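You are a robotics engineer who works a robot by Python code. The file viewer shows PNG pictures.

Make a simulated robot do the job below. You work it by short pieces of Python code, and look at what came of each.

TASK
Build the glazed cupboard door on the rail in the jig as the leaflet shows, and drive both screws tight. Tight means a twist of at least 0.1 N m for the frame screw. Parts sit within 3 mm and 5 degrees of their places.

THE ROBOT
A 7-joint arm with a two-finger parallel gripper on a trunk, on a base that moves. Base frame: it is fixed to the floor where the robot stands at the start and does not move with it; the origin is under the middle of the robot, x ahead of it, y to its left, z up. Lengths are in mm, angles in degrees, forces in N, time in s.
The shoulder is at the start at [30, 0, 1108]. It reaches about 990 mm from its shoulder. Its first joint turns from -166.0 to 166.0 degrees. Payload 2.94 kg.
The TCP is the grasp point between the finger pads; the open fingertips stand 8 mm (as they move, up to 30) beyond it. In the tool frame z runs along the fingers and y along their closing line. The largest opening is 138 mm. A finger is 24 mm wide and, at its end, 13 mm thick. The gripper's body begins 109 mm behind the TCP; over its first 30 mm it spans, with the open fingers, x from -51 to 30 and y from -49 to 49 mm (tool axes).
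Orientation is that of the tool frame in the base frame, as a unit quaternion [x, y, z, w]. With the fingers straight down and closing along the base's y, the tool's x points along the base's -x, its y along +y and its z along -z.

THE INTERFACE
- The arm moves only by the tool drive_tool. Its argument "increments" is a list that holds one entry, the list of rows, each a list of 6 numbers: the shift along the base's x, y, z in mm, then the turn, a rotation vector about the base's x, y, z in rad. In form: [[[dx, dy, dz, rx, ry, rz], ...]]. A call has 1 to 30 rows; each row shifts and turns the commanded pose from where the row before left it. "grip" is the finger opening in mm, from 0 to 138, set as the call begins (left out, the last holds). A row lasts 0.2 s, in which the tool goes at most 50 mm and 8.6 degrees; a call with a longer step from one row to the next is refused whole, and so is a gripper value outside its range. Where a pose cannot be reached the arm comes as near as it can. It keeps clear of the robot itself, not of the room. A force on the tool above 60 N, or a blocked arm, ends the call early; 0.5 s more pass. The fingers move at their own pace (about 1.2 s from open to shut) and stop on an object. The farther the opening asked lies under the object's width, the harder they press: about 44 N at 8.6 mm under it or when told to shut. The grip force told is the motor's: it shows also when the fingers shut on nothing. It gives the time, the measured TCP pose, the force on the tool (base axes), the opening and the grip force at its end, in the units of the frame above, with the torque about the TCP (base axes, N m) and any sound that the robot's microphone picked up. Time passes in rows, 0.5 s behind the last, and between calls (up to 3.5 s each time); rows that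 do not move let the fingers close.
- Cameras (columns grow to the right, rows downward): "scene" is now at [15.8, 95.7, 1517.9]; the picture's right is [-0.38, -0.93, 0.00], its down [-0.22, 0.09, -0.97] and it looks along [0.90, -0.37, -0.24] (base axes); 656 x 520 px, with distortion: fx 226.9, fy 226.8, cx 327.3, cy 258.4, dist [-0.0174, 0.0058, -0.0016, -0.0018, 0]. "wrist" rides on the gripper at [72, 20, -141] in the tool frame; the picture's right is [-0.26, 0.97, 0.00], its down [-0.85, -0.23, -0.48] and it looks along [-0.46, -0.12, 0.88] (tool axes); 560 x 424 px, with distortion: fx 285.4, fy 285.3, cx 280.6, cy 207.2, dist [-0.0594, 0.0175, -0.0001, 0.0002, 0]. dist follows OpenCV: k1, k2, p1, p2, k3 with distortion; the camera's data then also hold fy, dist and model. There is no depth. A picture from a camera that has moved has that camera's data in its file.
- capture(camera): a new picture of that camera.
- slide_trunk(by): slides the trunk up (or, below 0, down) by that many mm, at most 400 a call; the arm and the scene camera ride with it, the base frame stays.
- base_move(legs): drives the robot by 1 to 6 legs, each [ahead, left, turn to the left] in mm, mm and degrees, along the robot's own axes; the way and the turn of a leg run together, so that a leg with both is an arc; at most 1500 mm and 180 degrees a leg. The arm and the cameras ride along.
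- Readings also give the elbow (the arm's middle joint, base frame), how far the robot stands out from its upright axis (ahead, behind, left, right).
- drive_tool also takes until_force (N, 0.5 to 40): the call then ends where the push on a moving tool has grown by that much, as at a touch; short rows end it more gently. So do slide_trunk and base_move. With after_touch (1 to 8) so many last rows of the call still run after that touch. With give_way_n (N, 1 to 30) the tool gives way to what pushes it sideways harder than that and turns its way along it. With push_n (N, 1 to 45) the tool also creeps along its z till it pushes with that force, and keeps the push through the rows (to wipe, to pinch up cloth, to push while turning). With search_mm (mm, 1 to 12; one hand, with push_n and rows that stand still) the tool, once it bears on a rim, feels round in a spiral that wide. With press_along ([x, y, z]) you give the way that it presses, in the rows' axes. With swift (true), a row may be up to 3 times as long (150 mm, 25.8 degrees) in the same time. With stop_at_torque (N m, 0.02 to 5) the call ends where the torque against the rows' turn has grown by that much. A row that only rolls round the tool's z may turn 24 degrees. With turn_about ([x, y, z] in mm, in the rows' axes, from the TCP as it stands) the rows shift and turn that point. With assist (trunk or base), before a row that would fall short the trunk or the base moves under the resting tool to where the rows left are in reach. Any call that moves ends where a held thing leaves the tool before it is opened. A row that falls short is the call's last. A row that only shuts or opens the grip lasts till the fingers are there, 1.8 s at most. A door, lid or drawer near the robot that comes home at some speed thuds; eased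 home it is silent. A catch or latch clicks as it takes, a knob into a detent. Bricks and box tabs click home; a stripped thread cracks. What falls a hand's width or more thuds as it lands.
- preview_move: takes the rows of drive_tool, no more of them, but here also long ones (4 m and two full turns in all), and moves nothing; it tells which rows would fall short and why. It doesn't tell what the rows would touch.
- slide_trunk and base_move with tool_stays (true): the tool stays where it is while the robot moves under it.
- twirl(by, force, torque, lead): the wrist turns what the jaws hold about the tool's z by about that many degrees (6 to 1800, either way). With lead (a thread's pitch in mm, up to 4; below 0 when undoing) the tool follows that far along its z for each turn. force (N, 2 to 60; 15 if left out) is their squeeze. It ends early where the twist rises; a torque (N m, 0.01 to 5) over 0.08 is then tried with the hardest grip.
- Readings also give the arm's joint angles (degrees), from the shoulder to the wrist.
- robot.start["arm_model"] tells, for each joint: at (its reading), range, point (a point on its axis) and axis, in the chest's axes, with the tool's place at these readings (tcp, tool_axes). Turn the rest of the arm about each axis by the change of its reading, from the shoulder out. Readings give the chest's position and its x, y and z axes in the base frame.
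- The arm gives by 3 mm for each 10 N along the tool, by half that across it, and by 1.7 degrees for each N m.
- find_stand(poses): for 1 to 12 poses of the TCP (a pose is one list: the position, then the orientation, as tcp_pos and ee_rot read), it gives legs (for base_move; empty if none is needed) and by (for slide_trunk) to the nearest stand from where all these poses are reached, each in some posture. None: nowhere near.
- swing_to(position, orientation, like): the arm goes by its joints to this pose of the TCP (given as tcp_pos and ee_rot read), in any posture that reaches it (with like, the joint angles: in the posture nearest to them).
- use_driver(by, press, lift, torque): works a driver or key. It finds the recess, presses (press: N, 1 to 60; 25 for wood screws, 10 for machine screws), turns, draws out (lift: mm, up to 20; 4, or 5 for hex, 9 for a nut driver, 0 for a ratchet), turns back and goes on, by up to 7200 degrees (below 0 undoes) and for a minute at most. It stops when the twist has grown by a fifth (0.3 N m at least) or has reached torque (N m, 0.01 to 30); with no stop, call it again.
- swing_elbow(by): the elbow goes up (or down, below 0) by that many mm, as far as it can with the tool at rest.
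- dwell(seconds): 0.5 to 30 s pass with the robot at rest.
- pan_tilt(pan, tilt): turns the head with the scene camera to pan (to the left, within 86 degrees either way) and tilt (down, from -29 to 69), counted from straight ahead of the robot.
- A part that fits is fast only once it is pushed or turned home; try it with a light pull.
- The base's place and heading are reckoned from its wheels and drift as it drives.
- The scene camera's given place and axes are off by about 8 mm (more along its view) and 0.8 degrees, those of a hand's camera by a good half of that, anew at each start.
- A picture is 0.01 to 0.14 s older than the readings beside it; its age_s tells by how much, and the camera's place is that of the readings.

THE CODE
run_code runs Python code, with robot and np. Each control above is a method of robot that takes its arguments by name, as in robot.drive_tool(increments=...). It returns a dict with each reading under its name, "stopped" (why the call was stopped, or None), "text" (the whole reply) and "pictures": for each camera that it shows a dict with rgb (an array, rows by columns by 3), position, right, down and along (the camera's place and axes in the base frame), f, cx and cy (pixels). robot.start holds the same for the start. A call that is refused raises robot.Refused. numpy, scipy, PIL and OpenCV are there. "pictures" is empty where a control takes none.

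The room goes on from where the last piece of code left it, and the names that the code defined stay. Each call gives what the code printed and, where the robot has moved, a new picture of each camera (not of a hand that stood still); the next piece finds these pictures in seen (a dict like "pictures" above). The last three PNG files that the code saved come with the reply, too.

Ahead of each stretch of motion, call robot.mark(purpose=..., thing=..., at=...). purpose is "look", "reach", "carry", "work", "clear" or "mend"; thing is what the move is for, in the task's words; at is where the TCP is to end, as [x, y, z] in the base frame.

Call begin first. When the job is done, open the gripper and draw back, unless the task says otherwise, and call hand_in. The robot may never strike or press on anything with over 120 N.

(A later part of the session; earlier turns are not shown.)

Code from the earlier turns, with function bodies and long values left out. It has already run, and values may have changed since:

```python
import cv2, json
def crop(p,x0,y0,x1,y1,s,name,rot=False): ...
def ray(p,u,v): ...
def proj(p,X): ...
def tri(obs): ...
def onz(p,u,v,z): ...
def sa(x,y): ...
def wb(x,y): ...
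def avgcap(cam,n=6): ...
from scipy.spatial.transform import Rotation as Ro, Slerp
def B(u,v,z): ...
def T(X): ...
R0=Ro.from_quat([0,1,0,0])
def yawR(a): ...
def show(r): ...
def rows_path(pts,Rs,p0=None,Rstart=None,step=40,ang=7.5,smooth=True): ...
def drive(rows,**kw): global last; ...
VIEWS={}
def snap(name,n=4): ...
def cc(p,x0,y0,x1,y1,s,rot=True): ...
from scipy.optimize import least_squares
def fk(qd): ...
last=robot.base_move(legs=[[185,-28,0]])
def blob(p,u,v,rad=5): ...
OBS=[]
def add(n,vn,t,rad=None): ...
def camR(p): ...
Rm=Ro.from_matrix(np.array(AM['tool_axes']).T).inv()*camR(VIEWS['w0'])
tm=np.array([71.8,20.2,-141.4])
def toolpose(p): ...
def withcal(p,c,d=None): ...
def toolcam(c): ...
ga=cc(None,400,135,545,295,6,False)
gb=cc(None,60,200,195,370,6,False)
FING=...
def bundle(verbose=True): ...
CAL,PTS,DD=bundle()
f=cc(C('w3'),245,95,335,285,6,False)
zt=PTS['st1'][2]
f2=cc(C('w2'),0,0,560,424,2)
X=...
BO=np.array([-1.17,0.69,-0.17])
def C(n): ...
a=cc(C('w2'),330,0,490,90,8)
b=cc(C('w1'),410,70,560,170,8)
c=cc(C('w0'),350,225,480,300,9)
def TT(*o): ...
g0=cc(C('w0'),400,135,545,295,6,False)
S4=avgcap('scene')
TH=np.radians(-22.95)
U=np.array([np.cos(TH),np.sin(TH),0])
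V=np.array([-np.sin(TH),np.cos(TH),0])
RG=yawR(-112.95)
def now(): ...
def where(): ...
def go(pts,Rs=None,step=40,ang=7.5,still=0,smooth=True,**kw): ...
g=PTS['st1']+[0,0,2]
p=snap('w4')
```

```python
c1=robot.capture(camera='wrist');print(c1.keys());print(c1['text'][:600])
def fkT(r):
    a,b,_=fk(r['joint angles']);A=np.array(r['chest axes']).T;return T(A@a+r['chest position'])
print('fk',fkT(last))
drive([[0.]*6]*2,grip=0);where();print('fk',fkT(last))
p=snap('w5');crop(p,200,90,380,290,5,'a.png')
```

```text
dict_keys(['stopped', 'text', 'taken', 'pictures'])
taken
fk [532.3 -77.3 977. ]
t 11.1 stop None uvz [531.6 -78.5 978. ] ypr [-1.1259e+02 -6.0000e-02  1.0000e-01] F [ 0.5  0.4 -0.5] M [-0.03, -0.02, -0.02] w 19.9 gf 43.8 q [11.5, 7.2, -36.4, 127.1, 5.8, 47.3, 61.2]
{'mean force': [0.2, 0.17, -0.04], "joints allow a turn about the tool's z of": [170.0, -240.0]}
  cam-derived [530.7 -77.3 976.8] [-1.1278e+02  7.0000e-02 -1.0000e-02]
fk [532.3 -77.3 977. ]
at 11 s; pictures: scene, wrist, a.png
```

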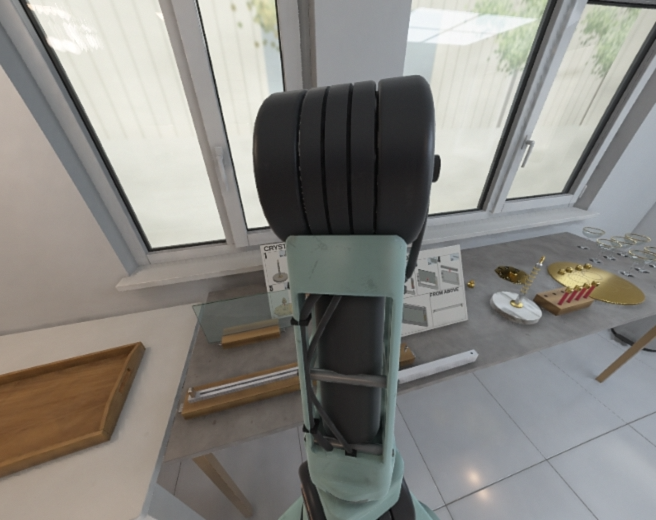

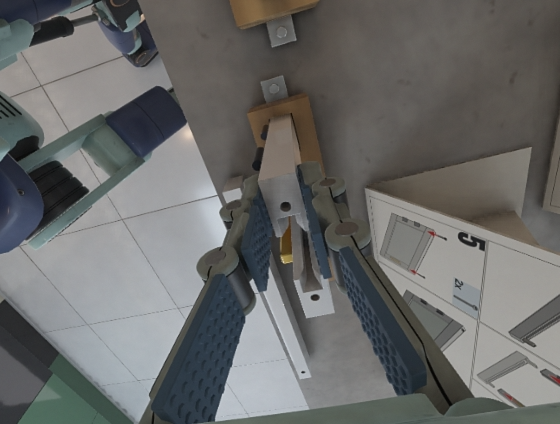

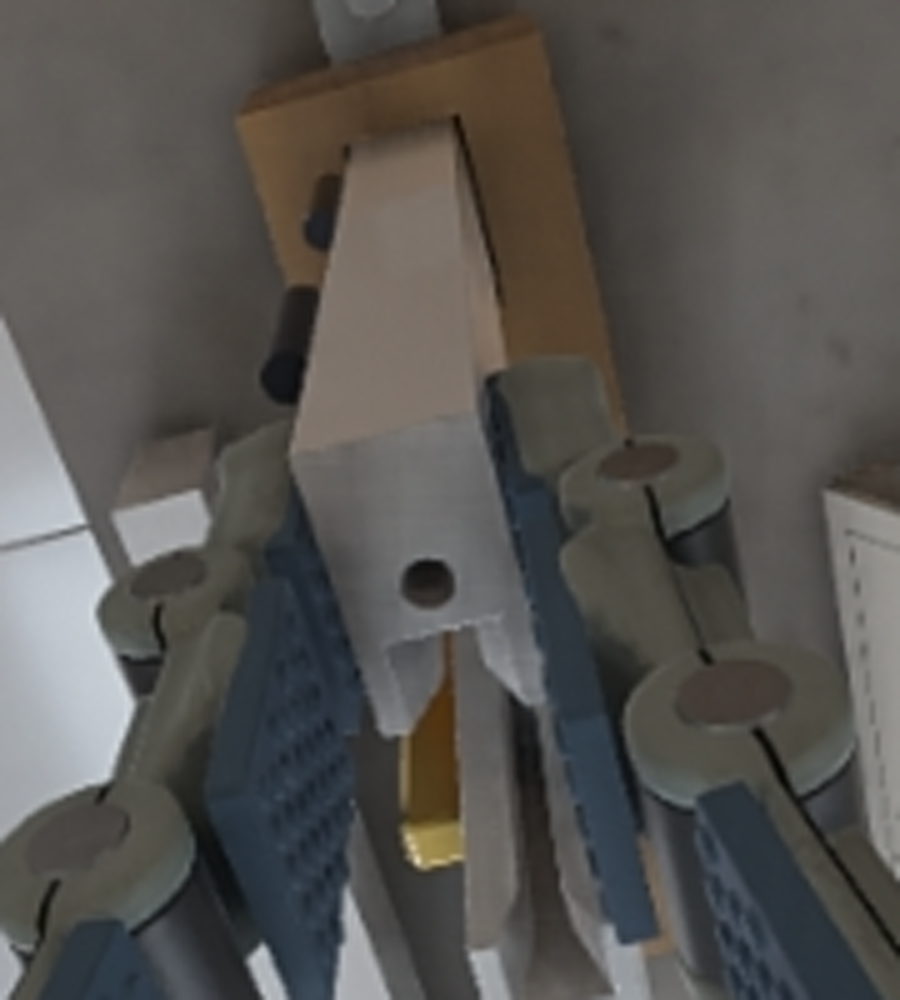

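```python
def fkP(r):
    a,b,_=fk(r['joint angles']);A=np.array(r['chest axes']).T;return A@a+r['chest position'],Ro.from_matrix(A)*b
def fused():
    t,R=now();t2,R2=fkP(last);t3,R3=np.array(last['tcp_pos']),Ro.from_quat(last['ee_rot'])
    return (t+t2+t3)/3,Ro.concatenate([R,R2,R3]).mean()
CP,CR=fused();LOG=[]
def ypr(R): return (R*R0.inv()).as_euler('ZYX',degrees=True).round(2)
np.set_printoptions(suppress=True)
def where():
    t,R=now();t2,R2=fkP(last);print('  cmd',T(CP),ypr(CR),'cam',T(t),ypr(R),'fk',T(t2),ypr(R2),'chest z',last['chest position'][2])
def go(pts,Rs=None,step=40,ang=7.5,still=0,smooth=True,**kw):
    global CP,CR
    if Rs is None: Rs=[RG]*len(pts)
    r=drive(rows_path(pts,Rs,CP,CR,step=step,ang=ang,smooth=smooth)+[[0.]*6]*still,**kw)
    if r['stopped']: CP,CR=fused()
    else: CP,CR=np.array(pts[-1],float),Rs[-1]
    where();return r
def snap(name,n=4):
    p=avgcap('wrist',n);p['tcp']=np.array(last['tcp_pos'],float);p['q']=np.array(last['ee_rot'],float);p['w']=last['grip_width'];p['fused']=fused();p['cmd']=(CP.copy(),CR);VIEWS[name]=p;return p
def camat(name,t,R):
    p=dict(VIEWS[name]);M=(R*Ro.from_rotvec(np.radians(CAL[3:6]))*Rm).as_matrix();p['position']=t+R.apply(tm+CAL[:3]);p['right'],p['down'],p['along']=M.T;return p
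def CF(n): return camat(n,*VIEWS[n]['fused'])
def CM(n): return camat(n,*VIEWS[n]['cmd'])
snap('w5')
robot.mark(purpose='carry',thing='hinge stile',at=B(553,378,1013).tolist())
p0=CP.copy()
rows=rows_path([p0+[0,0,40]],[CR],CP,CR,step=14,smooth=False)+rows_path([p0+[0,0,80],B(537,-45,1083),B(553,280,1083),B(553,345,1070)],[RG]*4,p0+[0,0,40],CR,step=38)
drive(rows+[[0.]*6]*2);CP,CR=B(553,345,1070),RG;where()
p=snap('w6');crop(p,220,50,350,200,7,'a.png')
```

```text
t 15.2 stop None uvz [ 555.8  344.9 1068.7] ypr [-113.16    0.      0.  ] F [-0.2 -0.5 -1.1] M [-0.02, 0.0, -0.04] w 19.9 gf 44.1 q [-18.4, 13.1, -2.0, 100.6, 0.5, 66.2, 129.6]
{'mean force': [0.41, 0.38, -1.09], "joints allow a turn about the tool's z of": [40.0, -310.0]}
  cmd [ 553.  345. 1070.] [-112.95    0.      0.  ] cam [ 555.1  345.2 1069.2] [-113.22   -0.03    0.06] fk [ 555.5  346.3 1069.5] [-113.24    0.08    0.08] chest z 1107.9
at 15 s; pictures: scene, wrist, a.png
```

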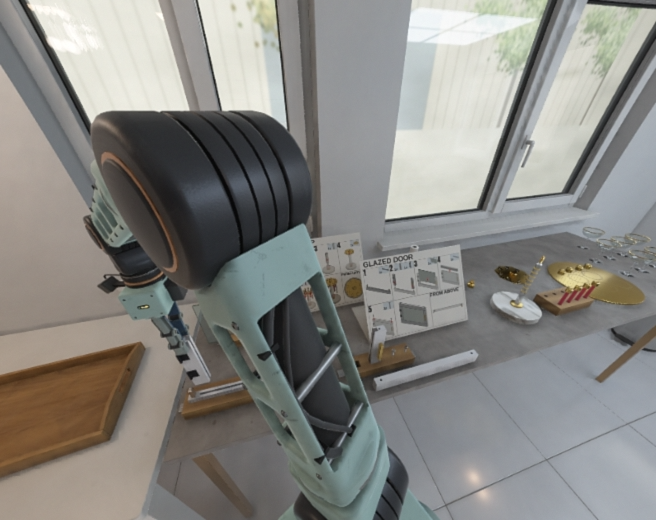

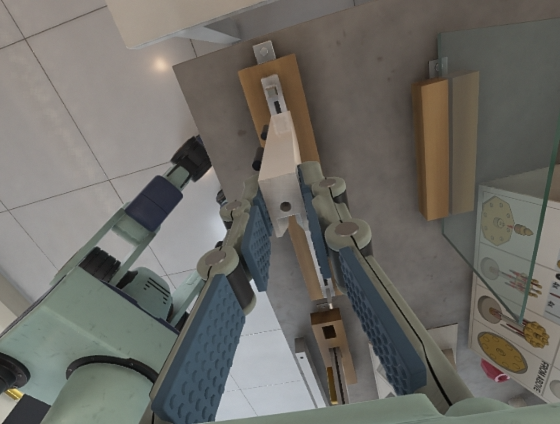

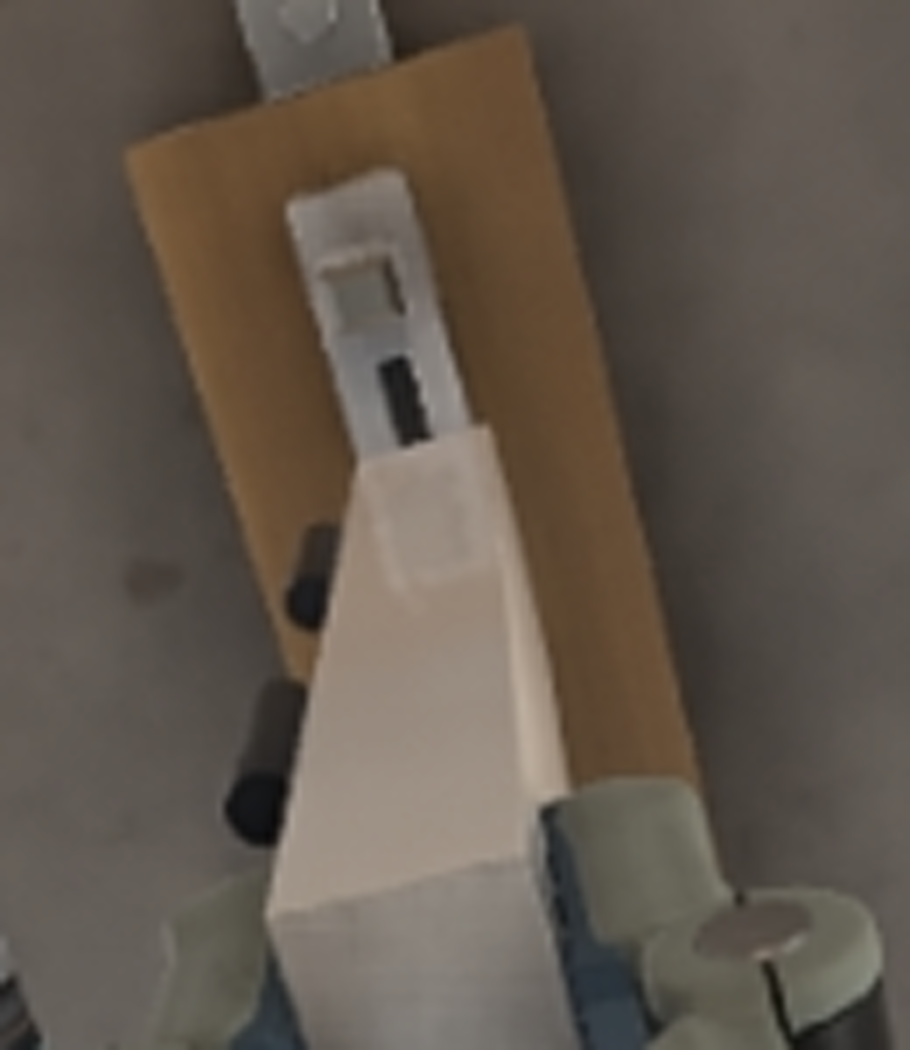

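```python
pc=CF('w6');t6,R6=VIEWS['w6']['fused'];print('tcp',T(t6))
f=cc(pc,220,50,350,200,7,False)
h=blob(pc,285.5,206.5,7);print(h,blob(VIEWS['w5'],285.5,206.5,7))
zt=t6[2]-1.5
print('hole',T(onz(pc,*h,zt)),'top corners',T(onz(*f(268,915),zt)),T(onz(*f(529,853),zt)))
for L in (150,160,170): print(L,T(onz(*f(358,463),zt-L)),T(onz(*f(488,425),zt-L)))
for z in (845,848,851): print('rail end',z,T(onz(*f(287,202),z)),T(onz(*f(402,168),z)),'groove end',T(onz(*f(392,357),z)))
print('jig',T(onz(*f(126,152),832)),T(onz(*f(523,25),832)))
print('tenon',[T(onz(*f(*x),875)) for x in [(320,260),(392,243),(408,315),(338,338)]])
crop(pc,295,235,365,355,8,'a.png')
crop(pc,400,10,560,340,3.5,'b.png')
```

```text
tcp [ 555.5  345.5 1069.2]
(np.float64(285.16818922604466), np.float64(205.94536524795174)) (np.float64(285.1500204248366), np.float64(206.00081699346404))
hole [ 555.2  345.4 1067.7] top corners [ 545.8  363.5 1067.7] [ 565.1  363.  1067.7]
150 [548.3 365.9 917.7] [566.9 366.  917.7]
160 [547.5 364.2 907.7] [566.7 364.2 907.7]
170 [546.6 362.4 897.7] [566.6 362.5 897.7]
rail end 845 [543.  396.7 845. ] [562.6 396.7 845. ] groove end [552.8 368.5 845. ]
rail end 848 [543.2 396.9 848. ] [562.6 396.8 848. ] groove end [552.9 368.9 848. ]
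rail end 851 [543.4 397.  851. ] [562.7 396.9 851. ] groove end [553.1 369.3 851. ]
jig [518.1 411.1 832. ] [587.3 411.5 832. ]
tenon [array([547.8, 389.1, 875. ]), array([559. , 388.4, 875. ]), array([558.5, 377.8, 875. ]), array([547.1, 377.5, 875. ])]
at 15 s; pictures: a.png, b.png
```

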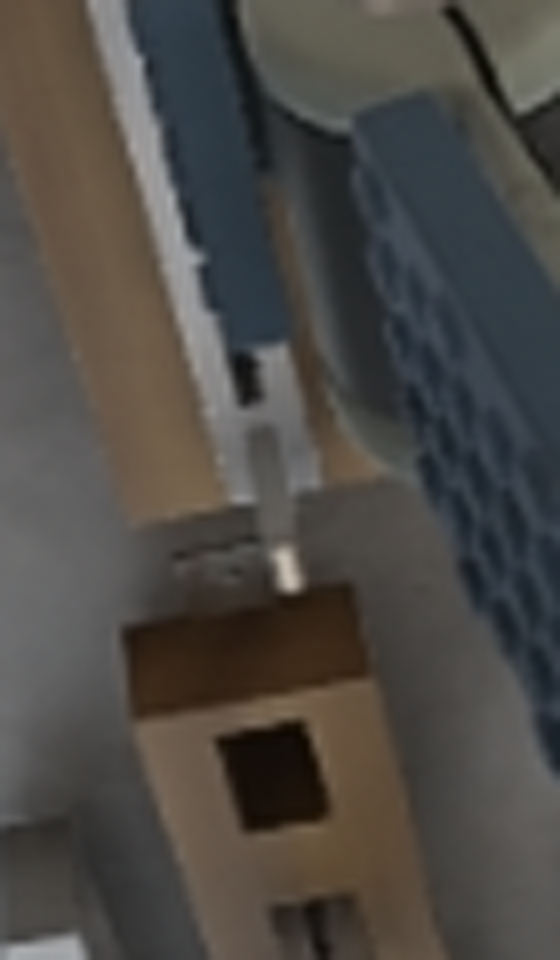

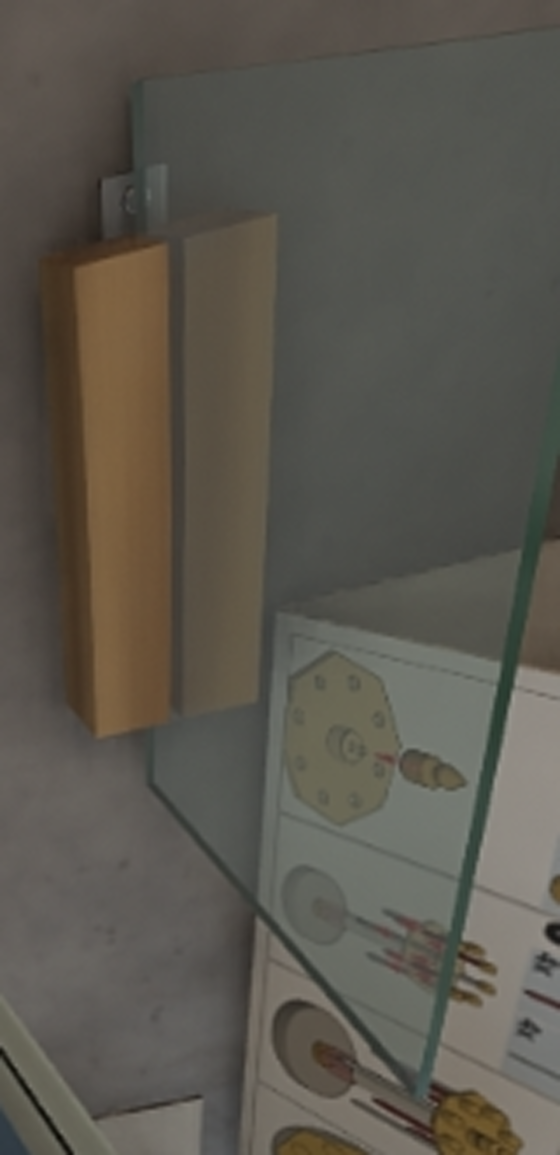

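```python
RS=Ro.from_rotvec(V*np.radians(0.3))*Ro.from_euler('z',0.2,degrees=True)*RG   # foot swings toward the robot
print(T(RS.apply([0,0,165])))
go([CP+B(-3.0,33.5,-16)],[RS],step=14,still=1)
p=snap('w7');crop(p,230,80,330,170,10,'a.png')
pc=CF('w7');print(((proj(pc,[B(518.1,411.1,832),B(587.3,411.5,832),B(543.2,396.9,848),B(562.6,396.8,848)])-[230,80]+.5)*10).round())
```

```text
[  -0.9   -0.  -165. ]
t 16.7 stop None uvz [ 550.5  379.  1054. ] ypr [-113.16    0.      0.  ] F [-0.5 -0.  -0.7] M [0.04, -0.03, 0.03] w 19.9 gf 43.8 q [-20.9, 16.7, -0.9, 98.2, 0.3, 65.1, 133.2]
{"joints allow a turn about the tool's z of": [40.0, -360.0]}
  cmd [ 550.   378.5 1054. ] [-112.75    0.     -0.3 ] cam [ 550.   378.3 1054.5] [-113.26   -0.03   -0.03] fk [ 550.9  379.5 1054.6] [-113.18    0.02   -0.01] chest z 1107.9
[[199. 206.]
 [769.  33.]
 [434. 289.]
 [598. 242.]]
at 17 s; pictures: scene, wrist, a.png
```

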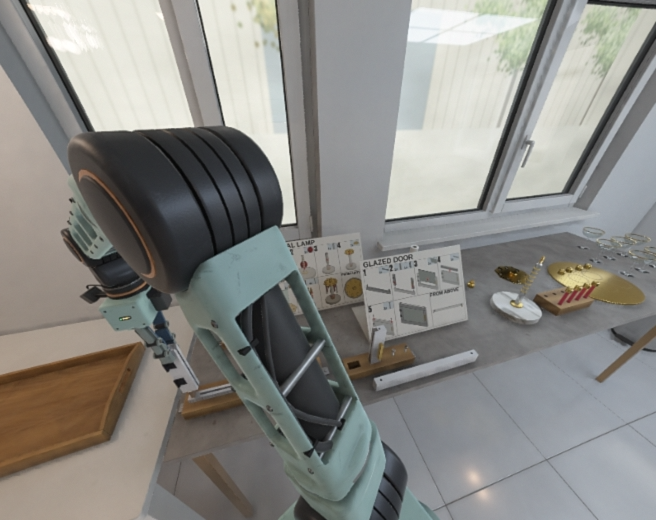

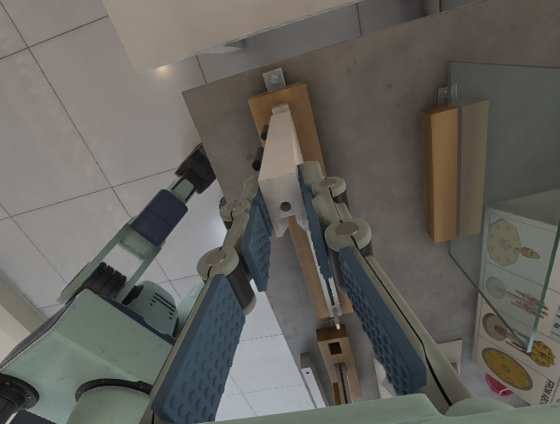

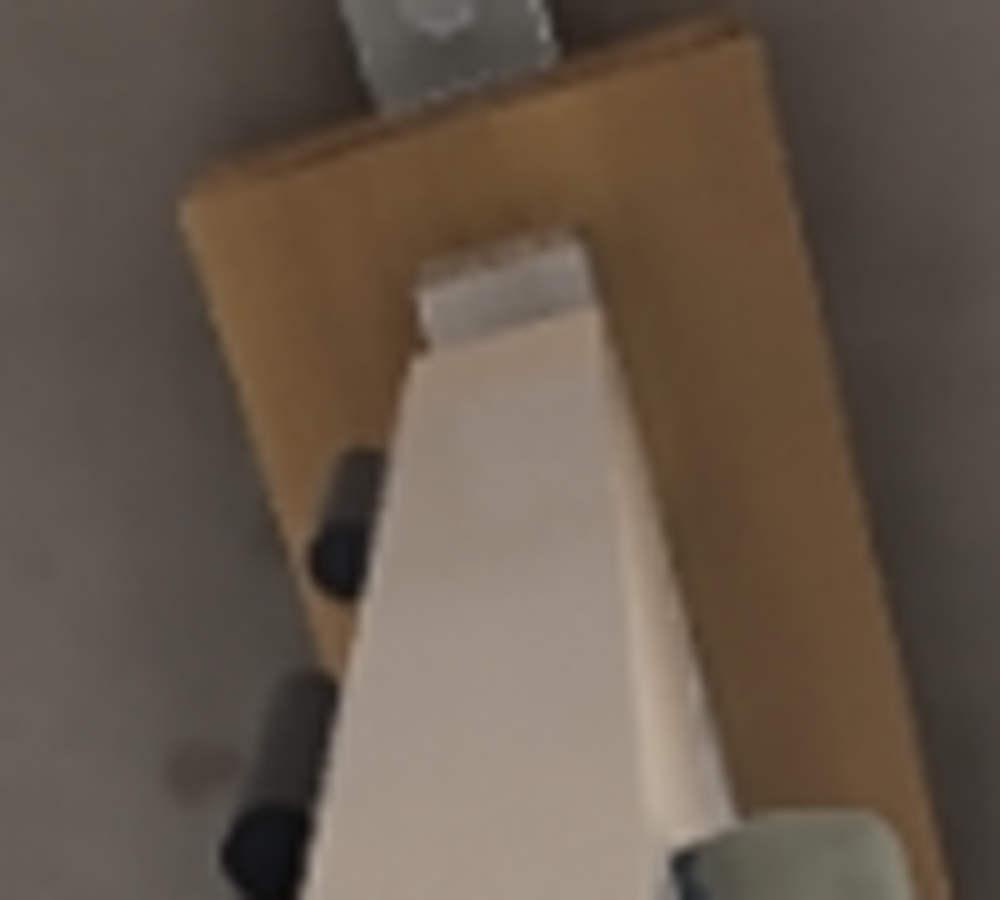

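```python
for nm,pc in (('fused',CF('w7')),('cmd',CM('w7'))):
    f=cc(pc,230,80,330,170,10,False);zf=1054.3-1.5-165
    print(nm,'rail',T(onz(*f(417,290),848)),T(onz(*f(582,246),848)),'jig',T(onz(*f(181,207),832)),T(onz(*f(757,33),832)))
    f6=cc(pc,220,50,350,200,7,False)
    print('   foot',T(onz(*f6(358,463),zf)),T(onz(*f6(488,425),zf)),T(onz(*f(413,358),zf)),T(onz(*f(598,307),zf)))
# true relative pose between the two views from all shared features
def match(pa,pb):
    ga,gb=[cv2.resize(cv2.cvtColor(p['rgb'],cv2.COLOR_RGB2GRAY),None,fx=2,fy=2,interpolation=cv2.INTER_CUBIC) for p in(pa,pb)]
    s=cv2.SIFT_create(contrastThreshold=0.015);ka,da=s.detectAndCompute(ga,None);kb,db=s.detectAndCompute(gb,None)
    m=[a for a,b in cv2.BFMatcher().knnMatch(da,db,k=2) if a.distance<0.7*b.distance]
    A=np.array([ka[x.queryIdx].pt for x in m]);Bb=np.array([kb[x.trainIdx].pt for x in m])
    A=(A+.5)/2-.5;Bb=(Bb+.5)/2-.5;k=np.linalg.norm(A-Bb,axis=1)>1.5
    return A[k],Bb[k]
def relpose(pa,pb):
    A,Bb=match(pa,pb);da=np.array([ray(pa,*x)[1] for x in A]);db=np.array([ray(pb,*x)[1] for x in Bb]);t0=pb['position']-pa['position']
    def res(x):
        t=t0+x[:3];d=Ro.from_rotvec(np.radians(x[3:])).apply(db);n=np.cross(t,da);n/=np.linalg.norm(n,axis=1)[:,None]
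        return np.r_[(n*d).sum(1)*285/0.2,x[:3]/3]
    s=least_squares(res,np.zeros(6),loss='cauchy');print(len(A),'dt',T(s.x[:3]),'drot',np.array([s.x[3:]@U,s.x[3:]@V,s.x[5]]).round(2),'med',np.median(abs(s.fun)).round(2))
relpose(CF('w6'),CF('w7'));relpose(CM('w6'),CM('w7'))
```

```text
fused rail [541.4 397.2 848. ] [560.8 396.8 848. ] jig [516.  411.5 832. ] [586.  411.8 832. ]
   foot [541.9 396.6 887.8] [561.5 396.8 887.8] [542.1 396.9 887.8] [561.5 396.8 887.8]
cmd rail [539.7 396.8 848. ] [559.1 396.5 848. ] jig [514.2 410.8 832. ] [584.1 411.7 832. ]
   foot [540.5 396.2 887.8] [560.  396.5 887.8] [540.8 396.6 887.8] [560.1 396.5 887.8]
395 dt [0.2 0.1 0.1] drot [ 0.11 -0.11  0.06] med 1.01
395 dt [-2.2  0.1  1.2] drot [ 0.08 -0.35 -0.14] med 1.01
at 17 s; pictures: none, as the robot has not moved
```

```python
go([CP+B(-0.5,0.2,-8),CP+B(-0.3,0.2,-46)],[RS,RS],step=5,smooth=False,until_force=10)
p=snap('w8');crop(p,230,80,330,170,10,'a.png')
S5=avgcap('scene');crop(S5,150,320,260,430,8,'b.png')
```

```text
t 19.3 stop stopped in row 10: the force on the tool changed by as much as was asked; the commanded pose now lies on the row's line, as far along as the tool got uvz [ 550.5  378.6 1016.2] ypr [-113.16    0.06   -0.1 ] F [ 0.5 -0.9  0. ] M [0.12, -0.09, -0.02] w 19.9 gf 43.8 q [-21.0, 19.0, -1.1, 101.5, 0.4, 59.6, 133.1]
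{"joints allow a turn about the tool's z of": [40.0, -350.0], 'heard': 'snap', 'stopped in row 10': "the force on the tool changed by as much as was asked; the commanded pose now lies on the row's line, as far along as the tool got"}
  cmd [ 551.   378.9 1016.9] [-113.24   -0.01   -0.05] cam [ 551.2  379.2 1017.6] [-113.33   -0.02    0.02] fk [ 551.3  378.9 1017. ] [-113.24   -0.07   -0.06] chest z 1107.8
at 19 s; pictures: scene, wrist, a.png, b.png
```

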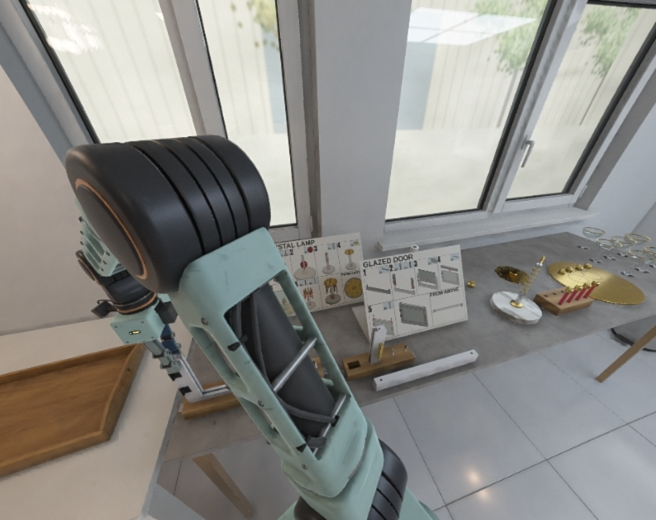

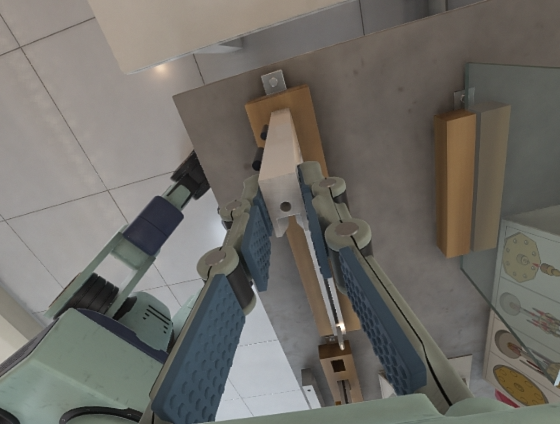

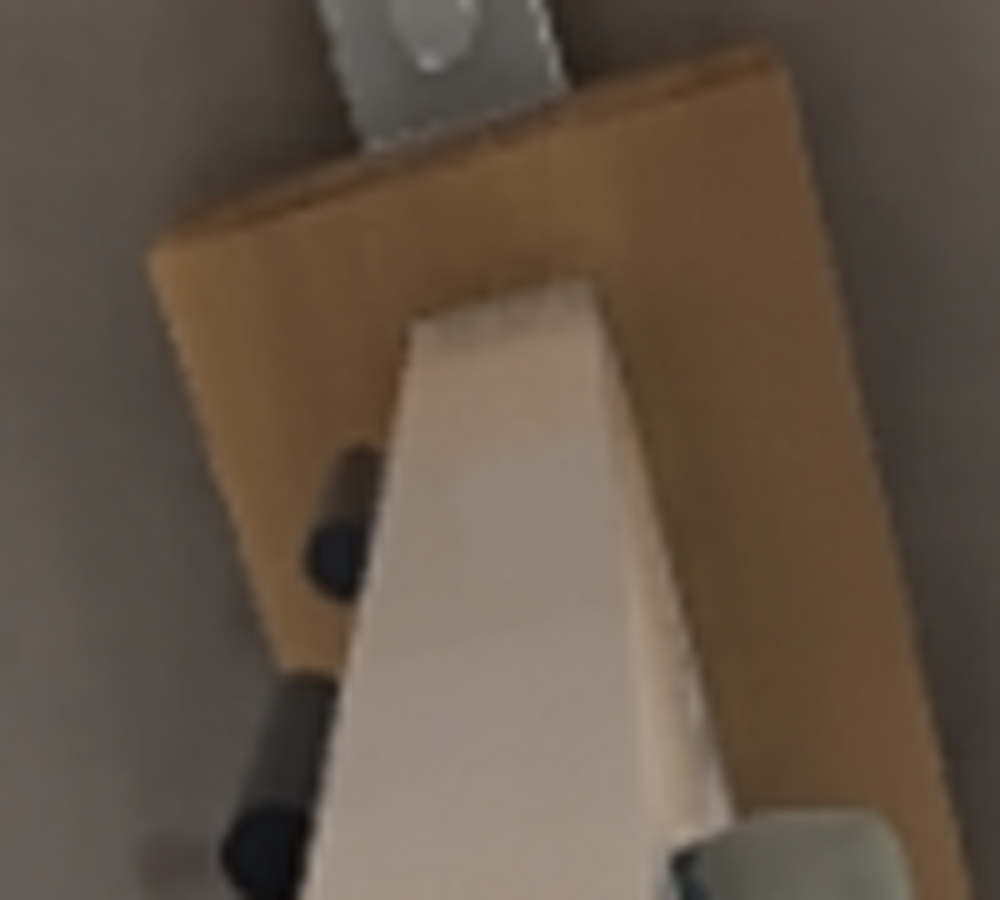

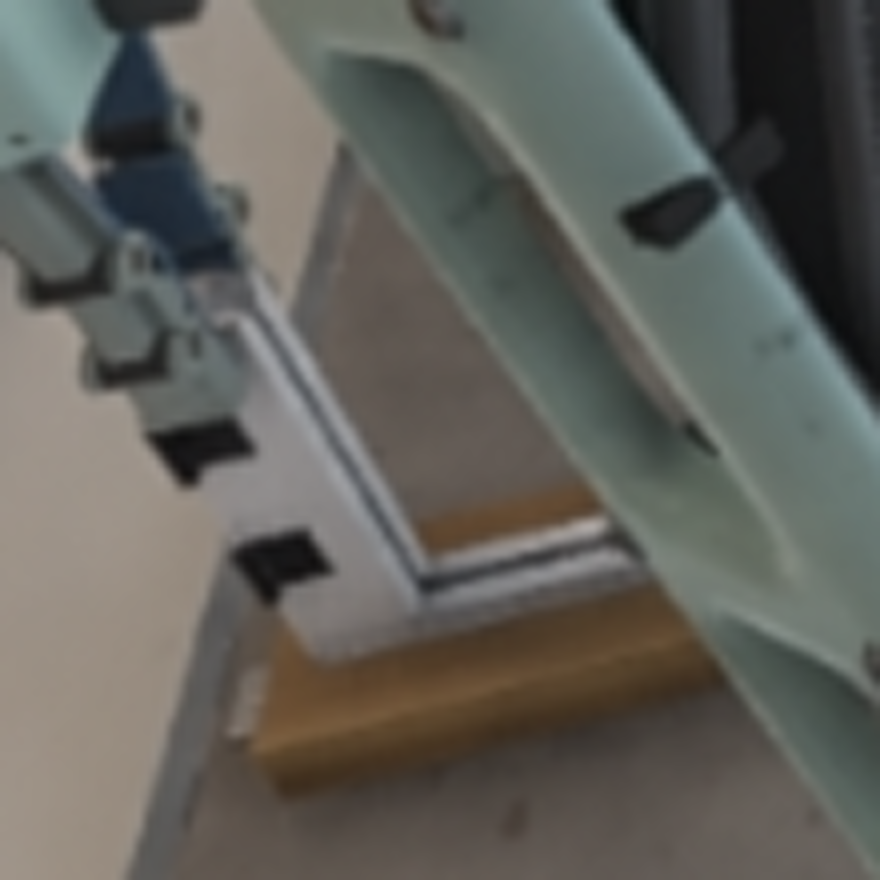

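```python
robot.mark(purpose='work',thing='hinge stile',at=CP.tolist())
pS=CP.copy();Rk=CR
go([pS+[0,0,-5.5]],[Rk],step=3,smooth=False,still=2)
go([pS+[0,0,2.0]],[Rk],step=4,smooth=False,still=3)
p=snap('w9');print(blob(p,285.5,206.5,7))
```

```text
t 20.1 stop None uvz [ 550.2  378.5 1016.1] ypr [-113.16    0.03    0.16] F [ 0.2  1.6 10.4] M [0.08, 0.03, -0.01] w 19.9 gf 43.7 q [-21.1, 19.0, -1.1, 101.5, 0.4, 59.4, 133.2]
{'mean force': [0.82, 1.65, 10.75], "joints allow a turn about the tool's z of": [40.0, -350.0]}
  cmd [ 551.   378.9 1011.4] [-113.24   -0.01   -0.05] cam [ 550.9  379.7 1016.4] [-113.24   -0.05    0.09] fk [ 550.6  379.5 1017.9] [-113.23    0.1     0.12] chest z 1108.4
t 21.2 stop None uvz [ 549.7  376.5 1017.8] ypr [-113.16    0.13   -0.19] F [ 0.3  2.  -2.7] M [0.23, -0.15, 0.04] w 19.9 gf 43.9 q [-20.9, 18.7, -1.1, 101.7, 0.6, 59.5, 132.8]
{'mean force': [0.84, 0.99, -1.95], "joints allow a turn about the tool's z of": [40.0, -350.0]}
  cmd [ 551.   378.9 1018.9] [-113.24   -0.01   -0.05] cam [ 550.8  379.9 1019.2] [-113.25    0.23   -0.08] fk [ 550.4  377.7 1018.9] [-113.14    0.19   -0.04] chest z 1108.5
(np.float64(285.24281649277464), np.float64(206.0479830385538))
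at 21 s; pictures: scene, wrist
```

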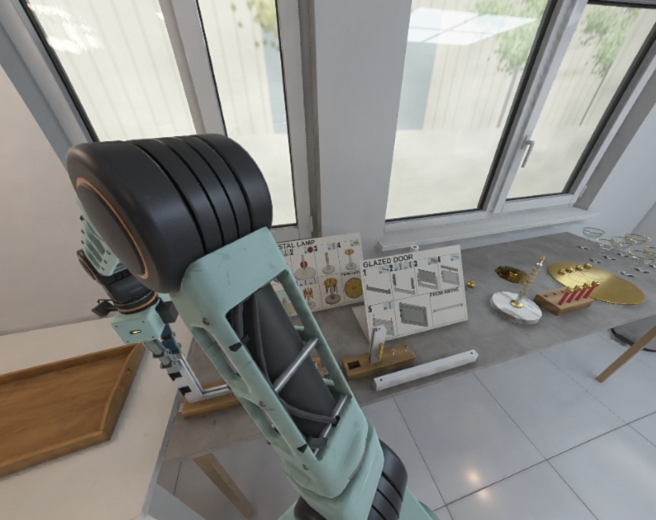

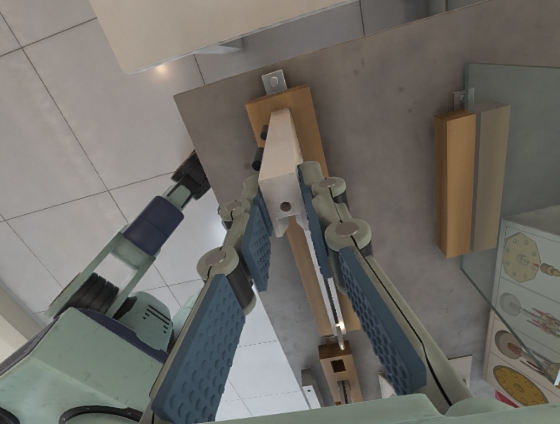

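```python
go([pS+[0,0,-1.0]],[Rk],step=3,smooth=False)
robot.mark(purpose='clear',thing='hinge stile',at=B(551,379,1062).tolist())
drive([[0.]*6],grip=44)
snap('w10')
g=B(532.5,-147.7,977.5)
robot.mark(purpose='reach',thing='handle stile',at=g.tolist())
go([B(551,379,1056),B(549,340,1068),B(535,-110,1045),g+[0,0,42]],step=38)
p=snap('w11');pc=CF('w11');x=proj(pc,PTS['st2'])[0];h=blob(p,*x,6);print(x,h,T(onz(pc,*h,975.8)-p['fused'][0]))
crop(VIEWS['w10'],200,60,380,380,3,'a.png')
```

```text
t 21.8 stop None uvz [ 548.7  378.  1016.6] ypr [-113.1    -0.1    -0.06] F [0.8 1.3 2. ] M [0.1, -0.05, 0.01] w 19.9 gf 43.7 q [-21.1, 18.9, -1.1, 101.7, 0.4, 59.4, 133.1]
{"joints allow a turn about the tool's z of": [40.0, -350.0]}
  cmd [ 551.   378.9 1015.9] [-113.24   -0.01   -0.05] cam [ 549.7  378.8 1018.1] [-113.17   -0.06    0.05] fk [ 549.9  378.2 1017.5] [-113.14   -0.      0.02] chest z 1108.6
t 22.6 stop None uvz [ 549.7  377.6 1016.3] ypr [-113.1    -0.1    -0.06] F [-0.1  0.8  0. ] M [0.06, 0.02, 0.0] w 44.4 gf 0.2 q [-21.1, 18.9, -1.1, 101.9, 0.4, 59.2, 133.0]
{'mean force': [0.24, 0.71, 0.73], "joints allow a turn about the tool's z of": [40.0, -350.0]}
t 26.7 stop None uvz [ 529.2 -150.3 1021. ] ypr [-112.68    0.06   -0.1 ] F [-0.4  0.3 -0.3] M [-0.02, 0.01, 0.05] w 44.4 gf 0.1 q [20.5, 8.0, -38.1, 117.9, 5.9, 56.0, 51.0]
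{"joints allow a turn about the tool's z of": [180.0, -220.0]}
  cmd [ 532.5 -147.7 1019.5] [-112.95    0.      0.  ] cam [ 529.1 -149.4 1020.7] [-112.62    0.08   -0.08] fk [ 530.3 -149.9 1021.5] [-112.53    0.01   -0.07] chest z 1108.5
[289.14425013 170.11765094] (np.float64(288.7931139937307), np.float64(171.49506868166873)) [  3.    1.4 -45.3]
at 27 s; pictures: scene, wrist, a.png
```

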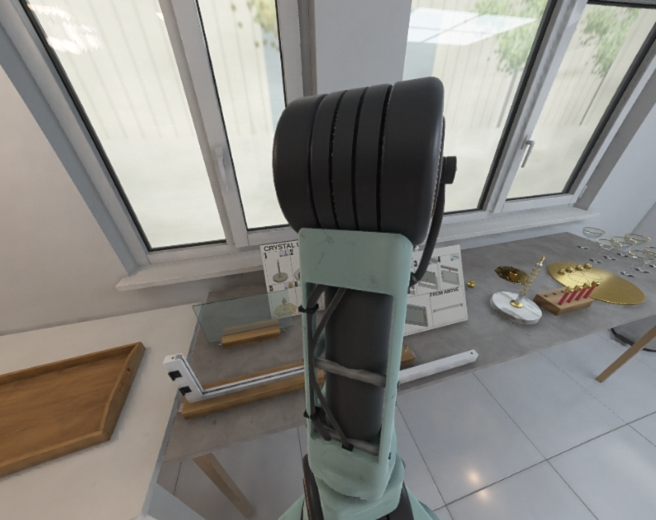

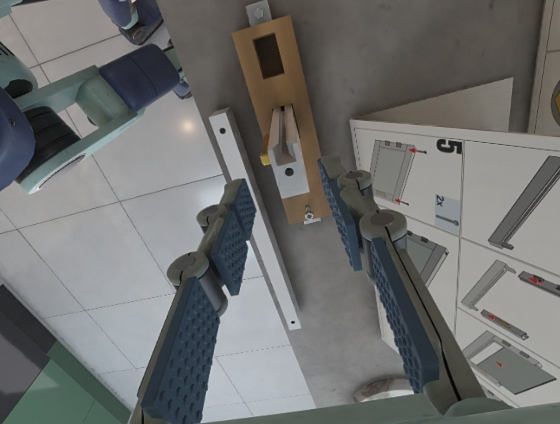

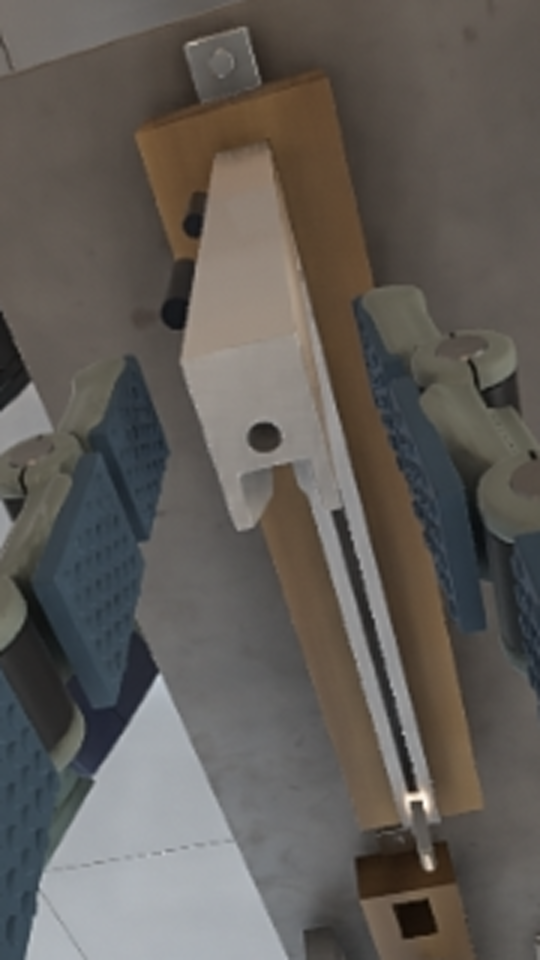

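```python
CP,CR=fused()
g=CP+B(2.8,1.4,-43.5)
go([g+[0,0,22],g],step=18)
drive([[0.]*6],grip=0)
p=snap('w12');print(blob(p,285.5,206.5,7))
if abs(last['grip_width']-20)<1.5:
    robot.mark(purpose='carry',thing='handle stile',at=B(552,56,1017).tolist())
    p0=CP.copy();e=B(551.5,24,1064)
    rows=rows_path([p0+[0,0,40]],[CR],CP,CR,step=14,smooth=False)+rows_path([p0+[0,0,75],B(537,-115,1072),e],[RG]*3,p0+[0,0,40],CR,step=34)
    drive(rows+[[0.]*6]);CP,CR=e,RG;where()
    p=snap('w13');crop(p,220,30,350,200,6,'a.png')
```

```text
t 28.0 stop None uvz [ 532.6 -147.1  975.2] ypr [-113.1    -0.19   -0.13] F [-0.8 -1.   0.4] M [-0.01, 0.0, -0.01] w 44.4 gf 0.0 q [21.9, 13.0, -37.0, 121.2, 10.2, 48.9, 48.3]
{"joints allow a turn about the tool's z of": [170.0, -230.0]}
  cmd [ 532.3 -148.5  977.6] [-112.95    0.      0.  ] cam [ 533.  -146.5  975.1] [-113.04   -0.09   -0.14] fk [ 533.1 -147.3  976.1] [-113.14   -0.04   -0.13] chest z 1108.5
t 29.0 stop None uvz [ 532.7 -146.9  975.3] ypr [-113.1    -0.19   -0.13] F [ 0.4 -0.9 -0.2] M [-0.04, -0.01, 0.0] w 20.0 gf 44.2 q [21.9, 13.0, -37.0, 121.2, 10.2, 48.9, 48.3]
{'mean force': [-0.15, -0.08, -0.22], "joints allow a turn about the tool's z of": [170.0, -230.0]}
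(np.float64(285.8005718755901), np.float64(208.8957675811281))
t 31.9 stop None uvz [ 555.1   25.8 1061.2] ypr [-113.1    -0.1    -0.06] F [-0.5  0.8 -0.9] M [0.0, 0.0, 0.01] w 20.0 gf 43.2 q [4.5, -2.2, -23.5, 120.3, -1.1, 61.9, 85.8]
{"joints allow a turn about the tool's z of": [80.0, -260.0]}
  cmd [ 551.5   24.  1064. ] [-112.95    0.      0.  ] cam [ 552.6   25.8 1060.7] [-113.14   -0.07   -0.13] fk [ 552.8   24.2 1061.8] [-113.15   -0.07   -0.18] chest z 1108.5
at 32 s; pictures: scene, wrist, a.png
```

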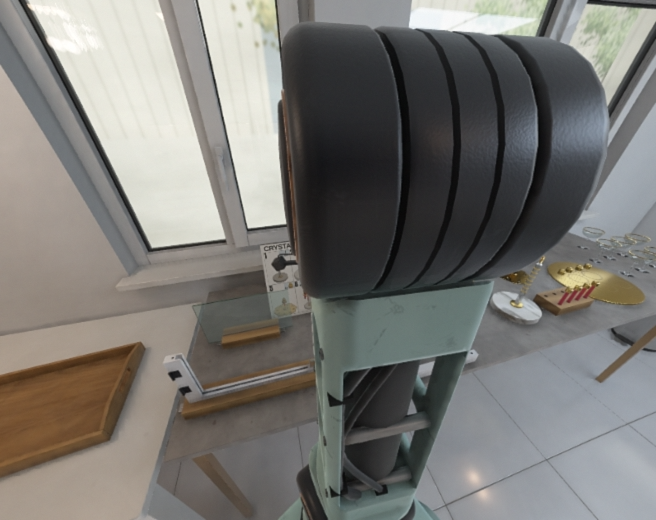

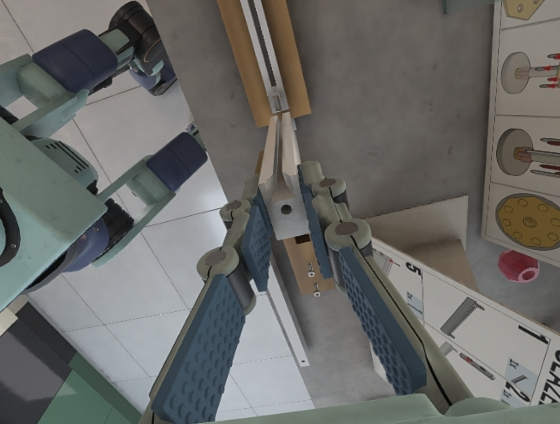

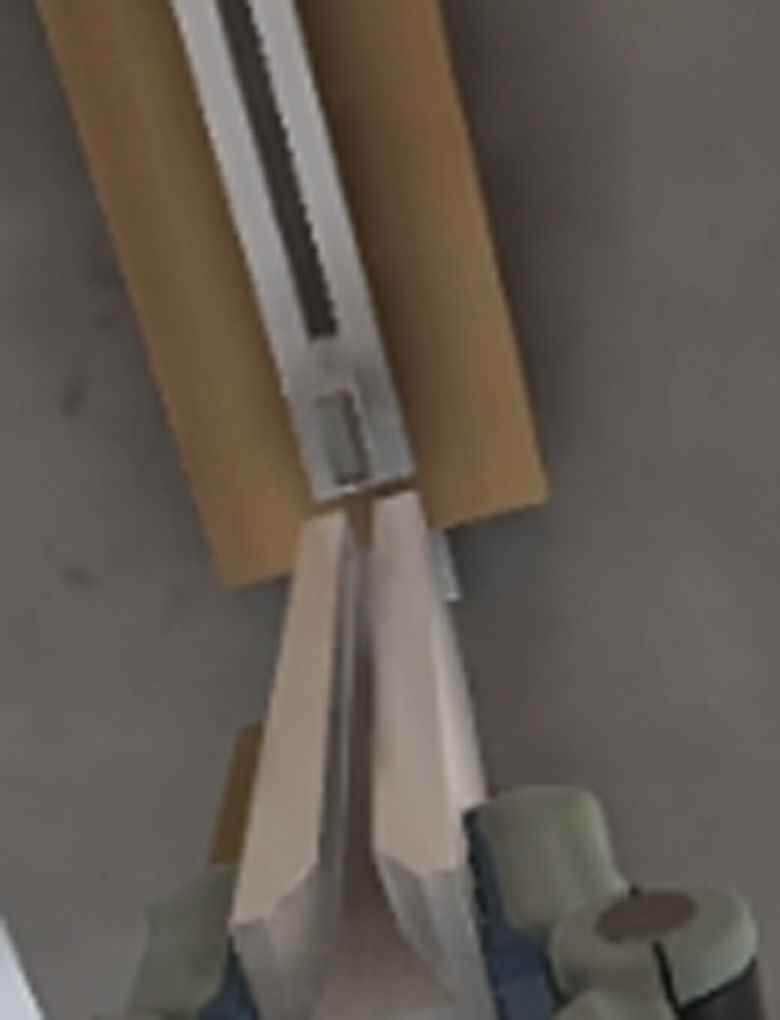

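```python
pc=CF('w13');t,R=VIEWS['w13']['fused'];print('tcp',T(t))
f=cc(pc,220,30,350,200,6,False);zt=t[2]+0.3
print('hole',T(onz(pc,*blob(pc,285.8,208.9,7),zt)),'corners',T(onz(*f(230,925),zt)),T(onz(*f(461,868),zt)))
for L in(163,167): print(L,T(onz(*f(304,522),zt-L)),T(onz(*f(417,490),zt-L)))
foot=(onz(*f(304,522),zt-166)+onz(*f(417,490),zt-166))/2
re=(onz(*f(317,503),849)+onz(*f(414,475),849))/2
print('rail end',T(re),'groove',T(onz(*f(323,337),849)),T(onz(*f(234,0),849)),'tenon',T(onz(*f(334,392),876)),T(onz(*f(354,489),876)),'jig',T(onz(*f(226,590),832)),T(onz(*f(549,497),832)))
d=T(re+36*V-foot);print(d)
CP,CR=fused()
go([CP+B(d[0],d[1],-10)],step=14,still=1)
p=snap('w14');crop(p,220,30,350,200,6,'a.png')
```

```text
tcp [ 553.5   25.3 1061.2]
hole [ 553.3   24.4 1061.5] corners [ 543.6   42.1 1061.5] [ 563.5   41.9 1061.5]
163 [544.2  42.8 898.5] [563.9  42.7 898.5]
167 [543.8  42.1 894.5] [563.7  42.  894.5]
rail end [553.   36.8 849. ] groove [552.9  65.6 849. ] [553.5 122.7 849. ] tenon [553.6  58.7 876. ] [552.5  41.9 876. ] jig [518.5  21.8 832. ] [587.9  22.3 832. ]
[ -0.8  30.5 -46.5]
t 33.4 stop None uvz [ 550.1   56.3 1051.8] ypr [-113.1    -0.19   -0.13] F [-0.8  0.  -0.3] M [0.02, 0.02, 0.04] w 20.0 gf 44.1 q [2.3, -2.0, -20.7, 121.8, -0.9, 60.3, 90.7]
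{"joints allow a turn about the tool's z of": [80.0, -260.0]}
  cmd [ 552.7   55.8 1051.2] [-112.95    0.      0.  ] cam [ 552.2   54.5 1051.8] [-113.1    -0.12    0.02] fk [ 551.2   55.2 1052.5] [-113.13   -0.07   -0.22] chest z 1108.5
at 33 s; pictures: scene, wrist, a.png
```

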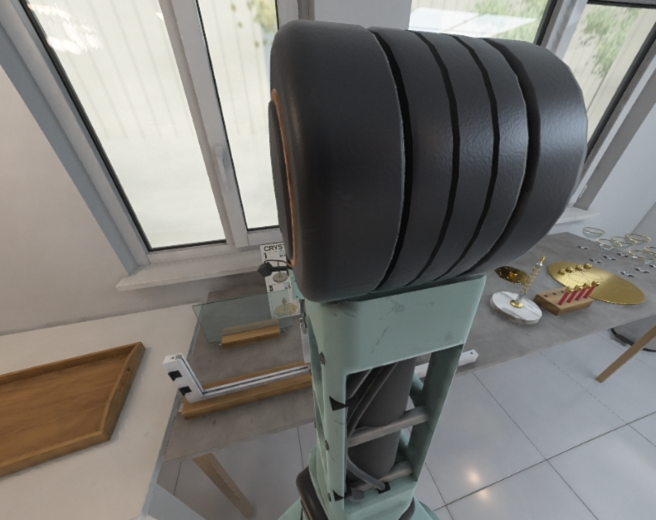

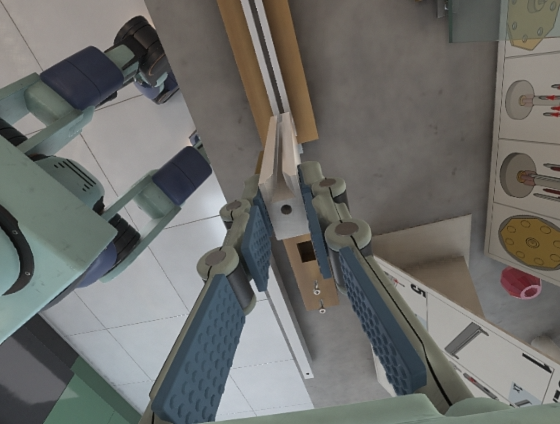

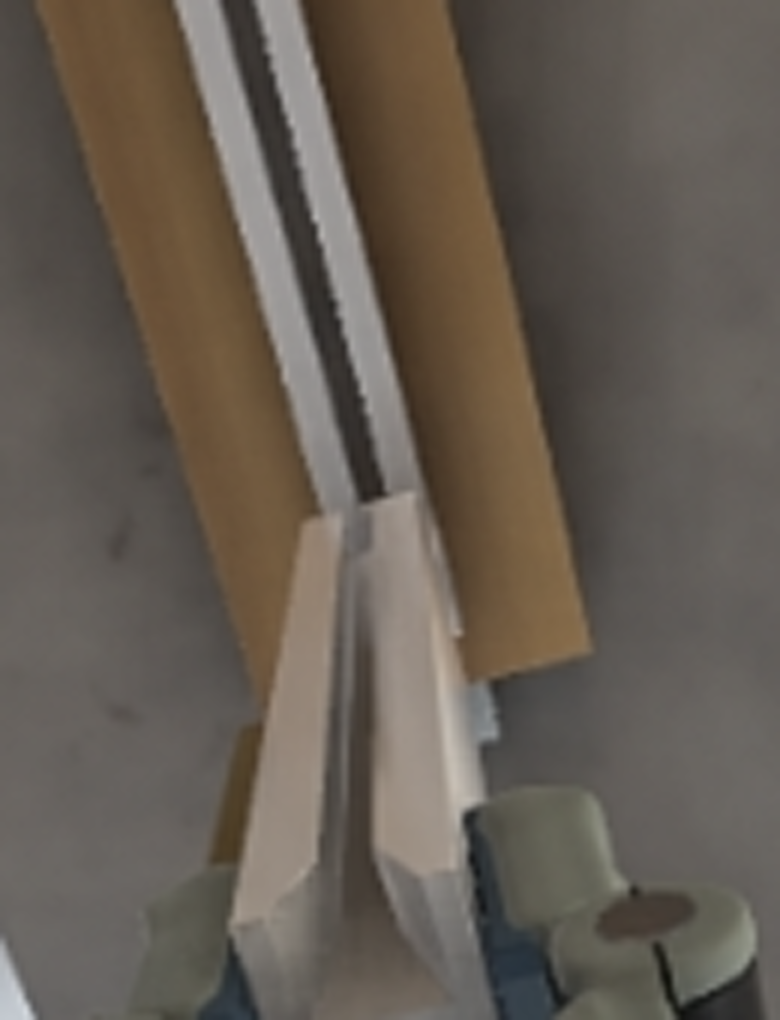

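```python
pc=CF('w14');t,R=VIEWS['w14']['fused']
f=cc(pc,220,30,350,200,6,False);zt=t[2]+0.3
foot=(onz(*f(304,522),zt-166)+onz(*f(417,490),zt-166))/2
ge=onz(*f(373,500),849);jc=onz(*f(594,652),832);rc=onz(*f(464,634),849)
print(T(foot),T(ge),T(jc),T(rc))
est=np.mean([T(ge)+[0,7.2,0],T(jc)+[-34.9,50.5,0],T(rc)+[-10,36,0]],0);d=est-T(foot);print(d)
if np.hypot(d[0],d[1])<3:
    go([CP+B(d[0],d[1],-5),CP+B(d[0],d[1],-44)],step=5,smooth=False,until_force=12)
    p=snap('w15');crop(p,220,30,350,200,6,'a.png')
```

```text
[551.5  72.2 886.3] [552.1  65.9 849. ] [587.2  21.  832. ] [562.4  36.4 849. ]
[  0.76666667   0.13333333 -42.96666667]
t 35.9 stop stopped in row 9: the force on the tool changed by as much as was asked; the commanded pose now lies on the row's line, as far along as the tool got uvz [ 553.    55.9 1015.8] ypr [-112.84   -0.06    0.1 ] F [-0.8 -0.1  0.5] M [0.07, 0.03, 0.01] w 20.0 gf 44.0 q [2.7, 1.2, -20.9, 125.2, 0.4, 53.8, 89.1]
{"joints allow a turn about the tool's z of": [80.0, -260.0], 'heard': 'snap', 'stopped in row 9': "the force on the tool changed by as much as was asked; the commanded pose now lies on the row's line, as far along as the tool got"}
  cmd [ 552.8   56.1 1015.8] [-112.8    -0.09   -0.  ] cam [ 553.2   56.9 1015.5] [-112.73   -0.12    0.02] fk [ 552.4   55.4 1016. ] [-112.82   -0.1    -0.12] chest z 1108.4
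at 36 s; pictures: scene, wrist, a.png
```

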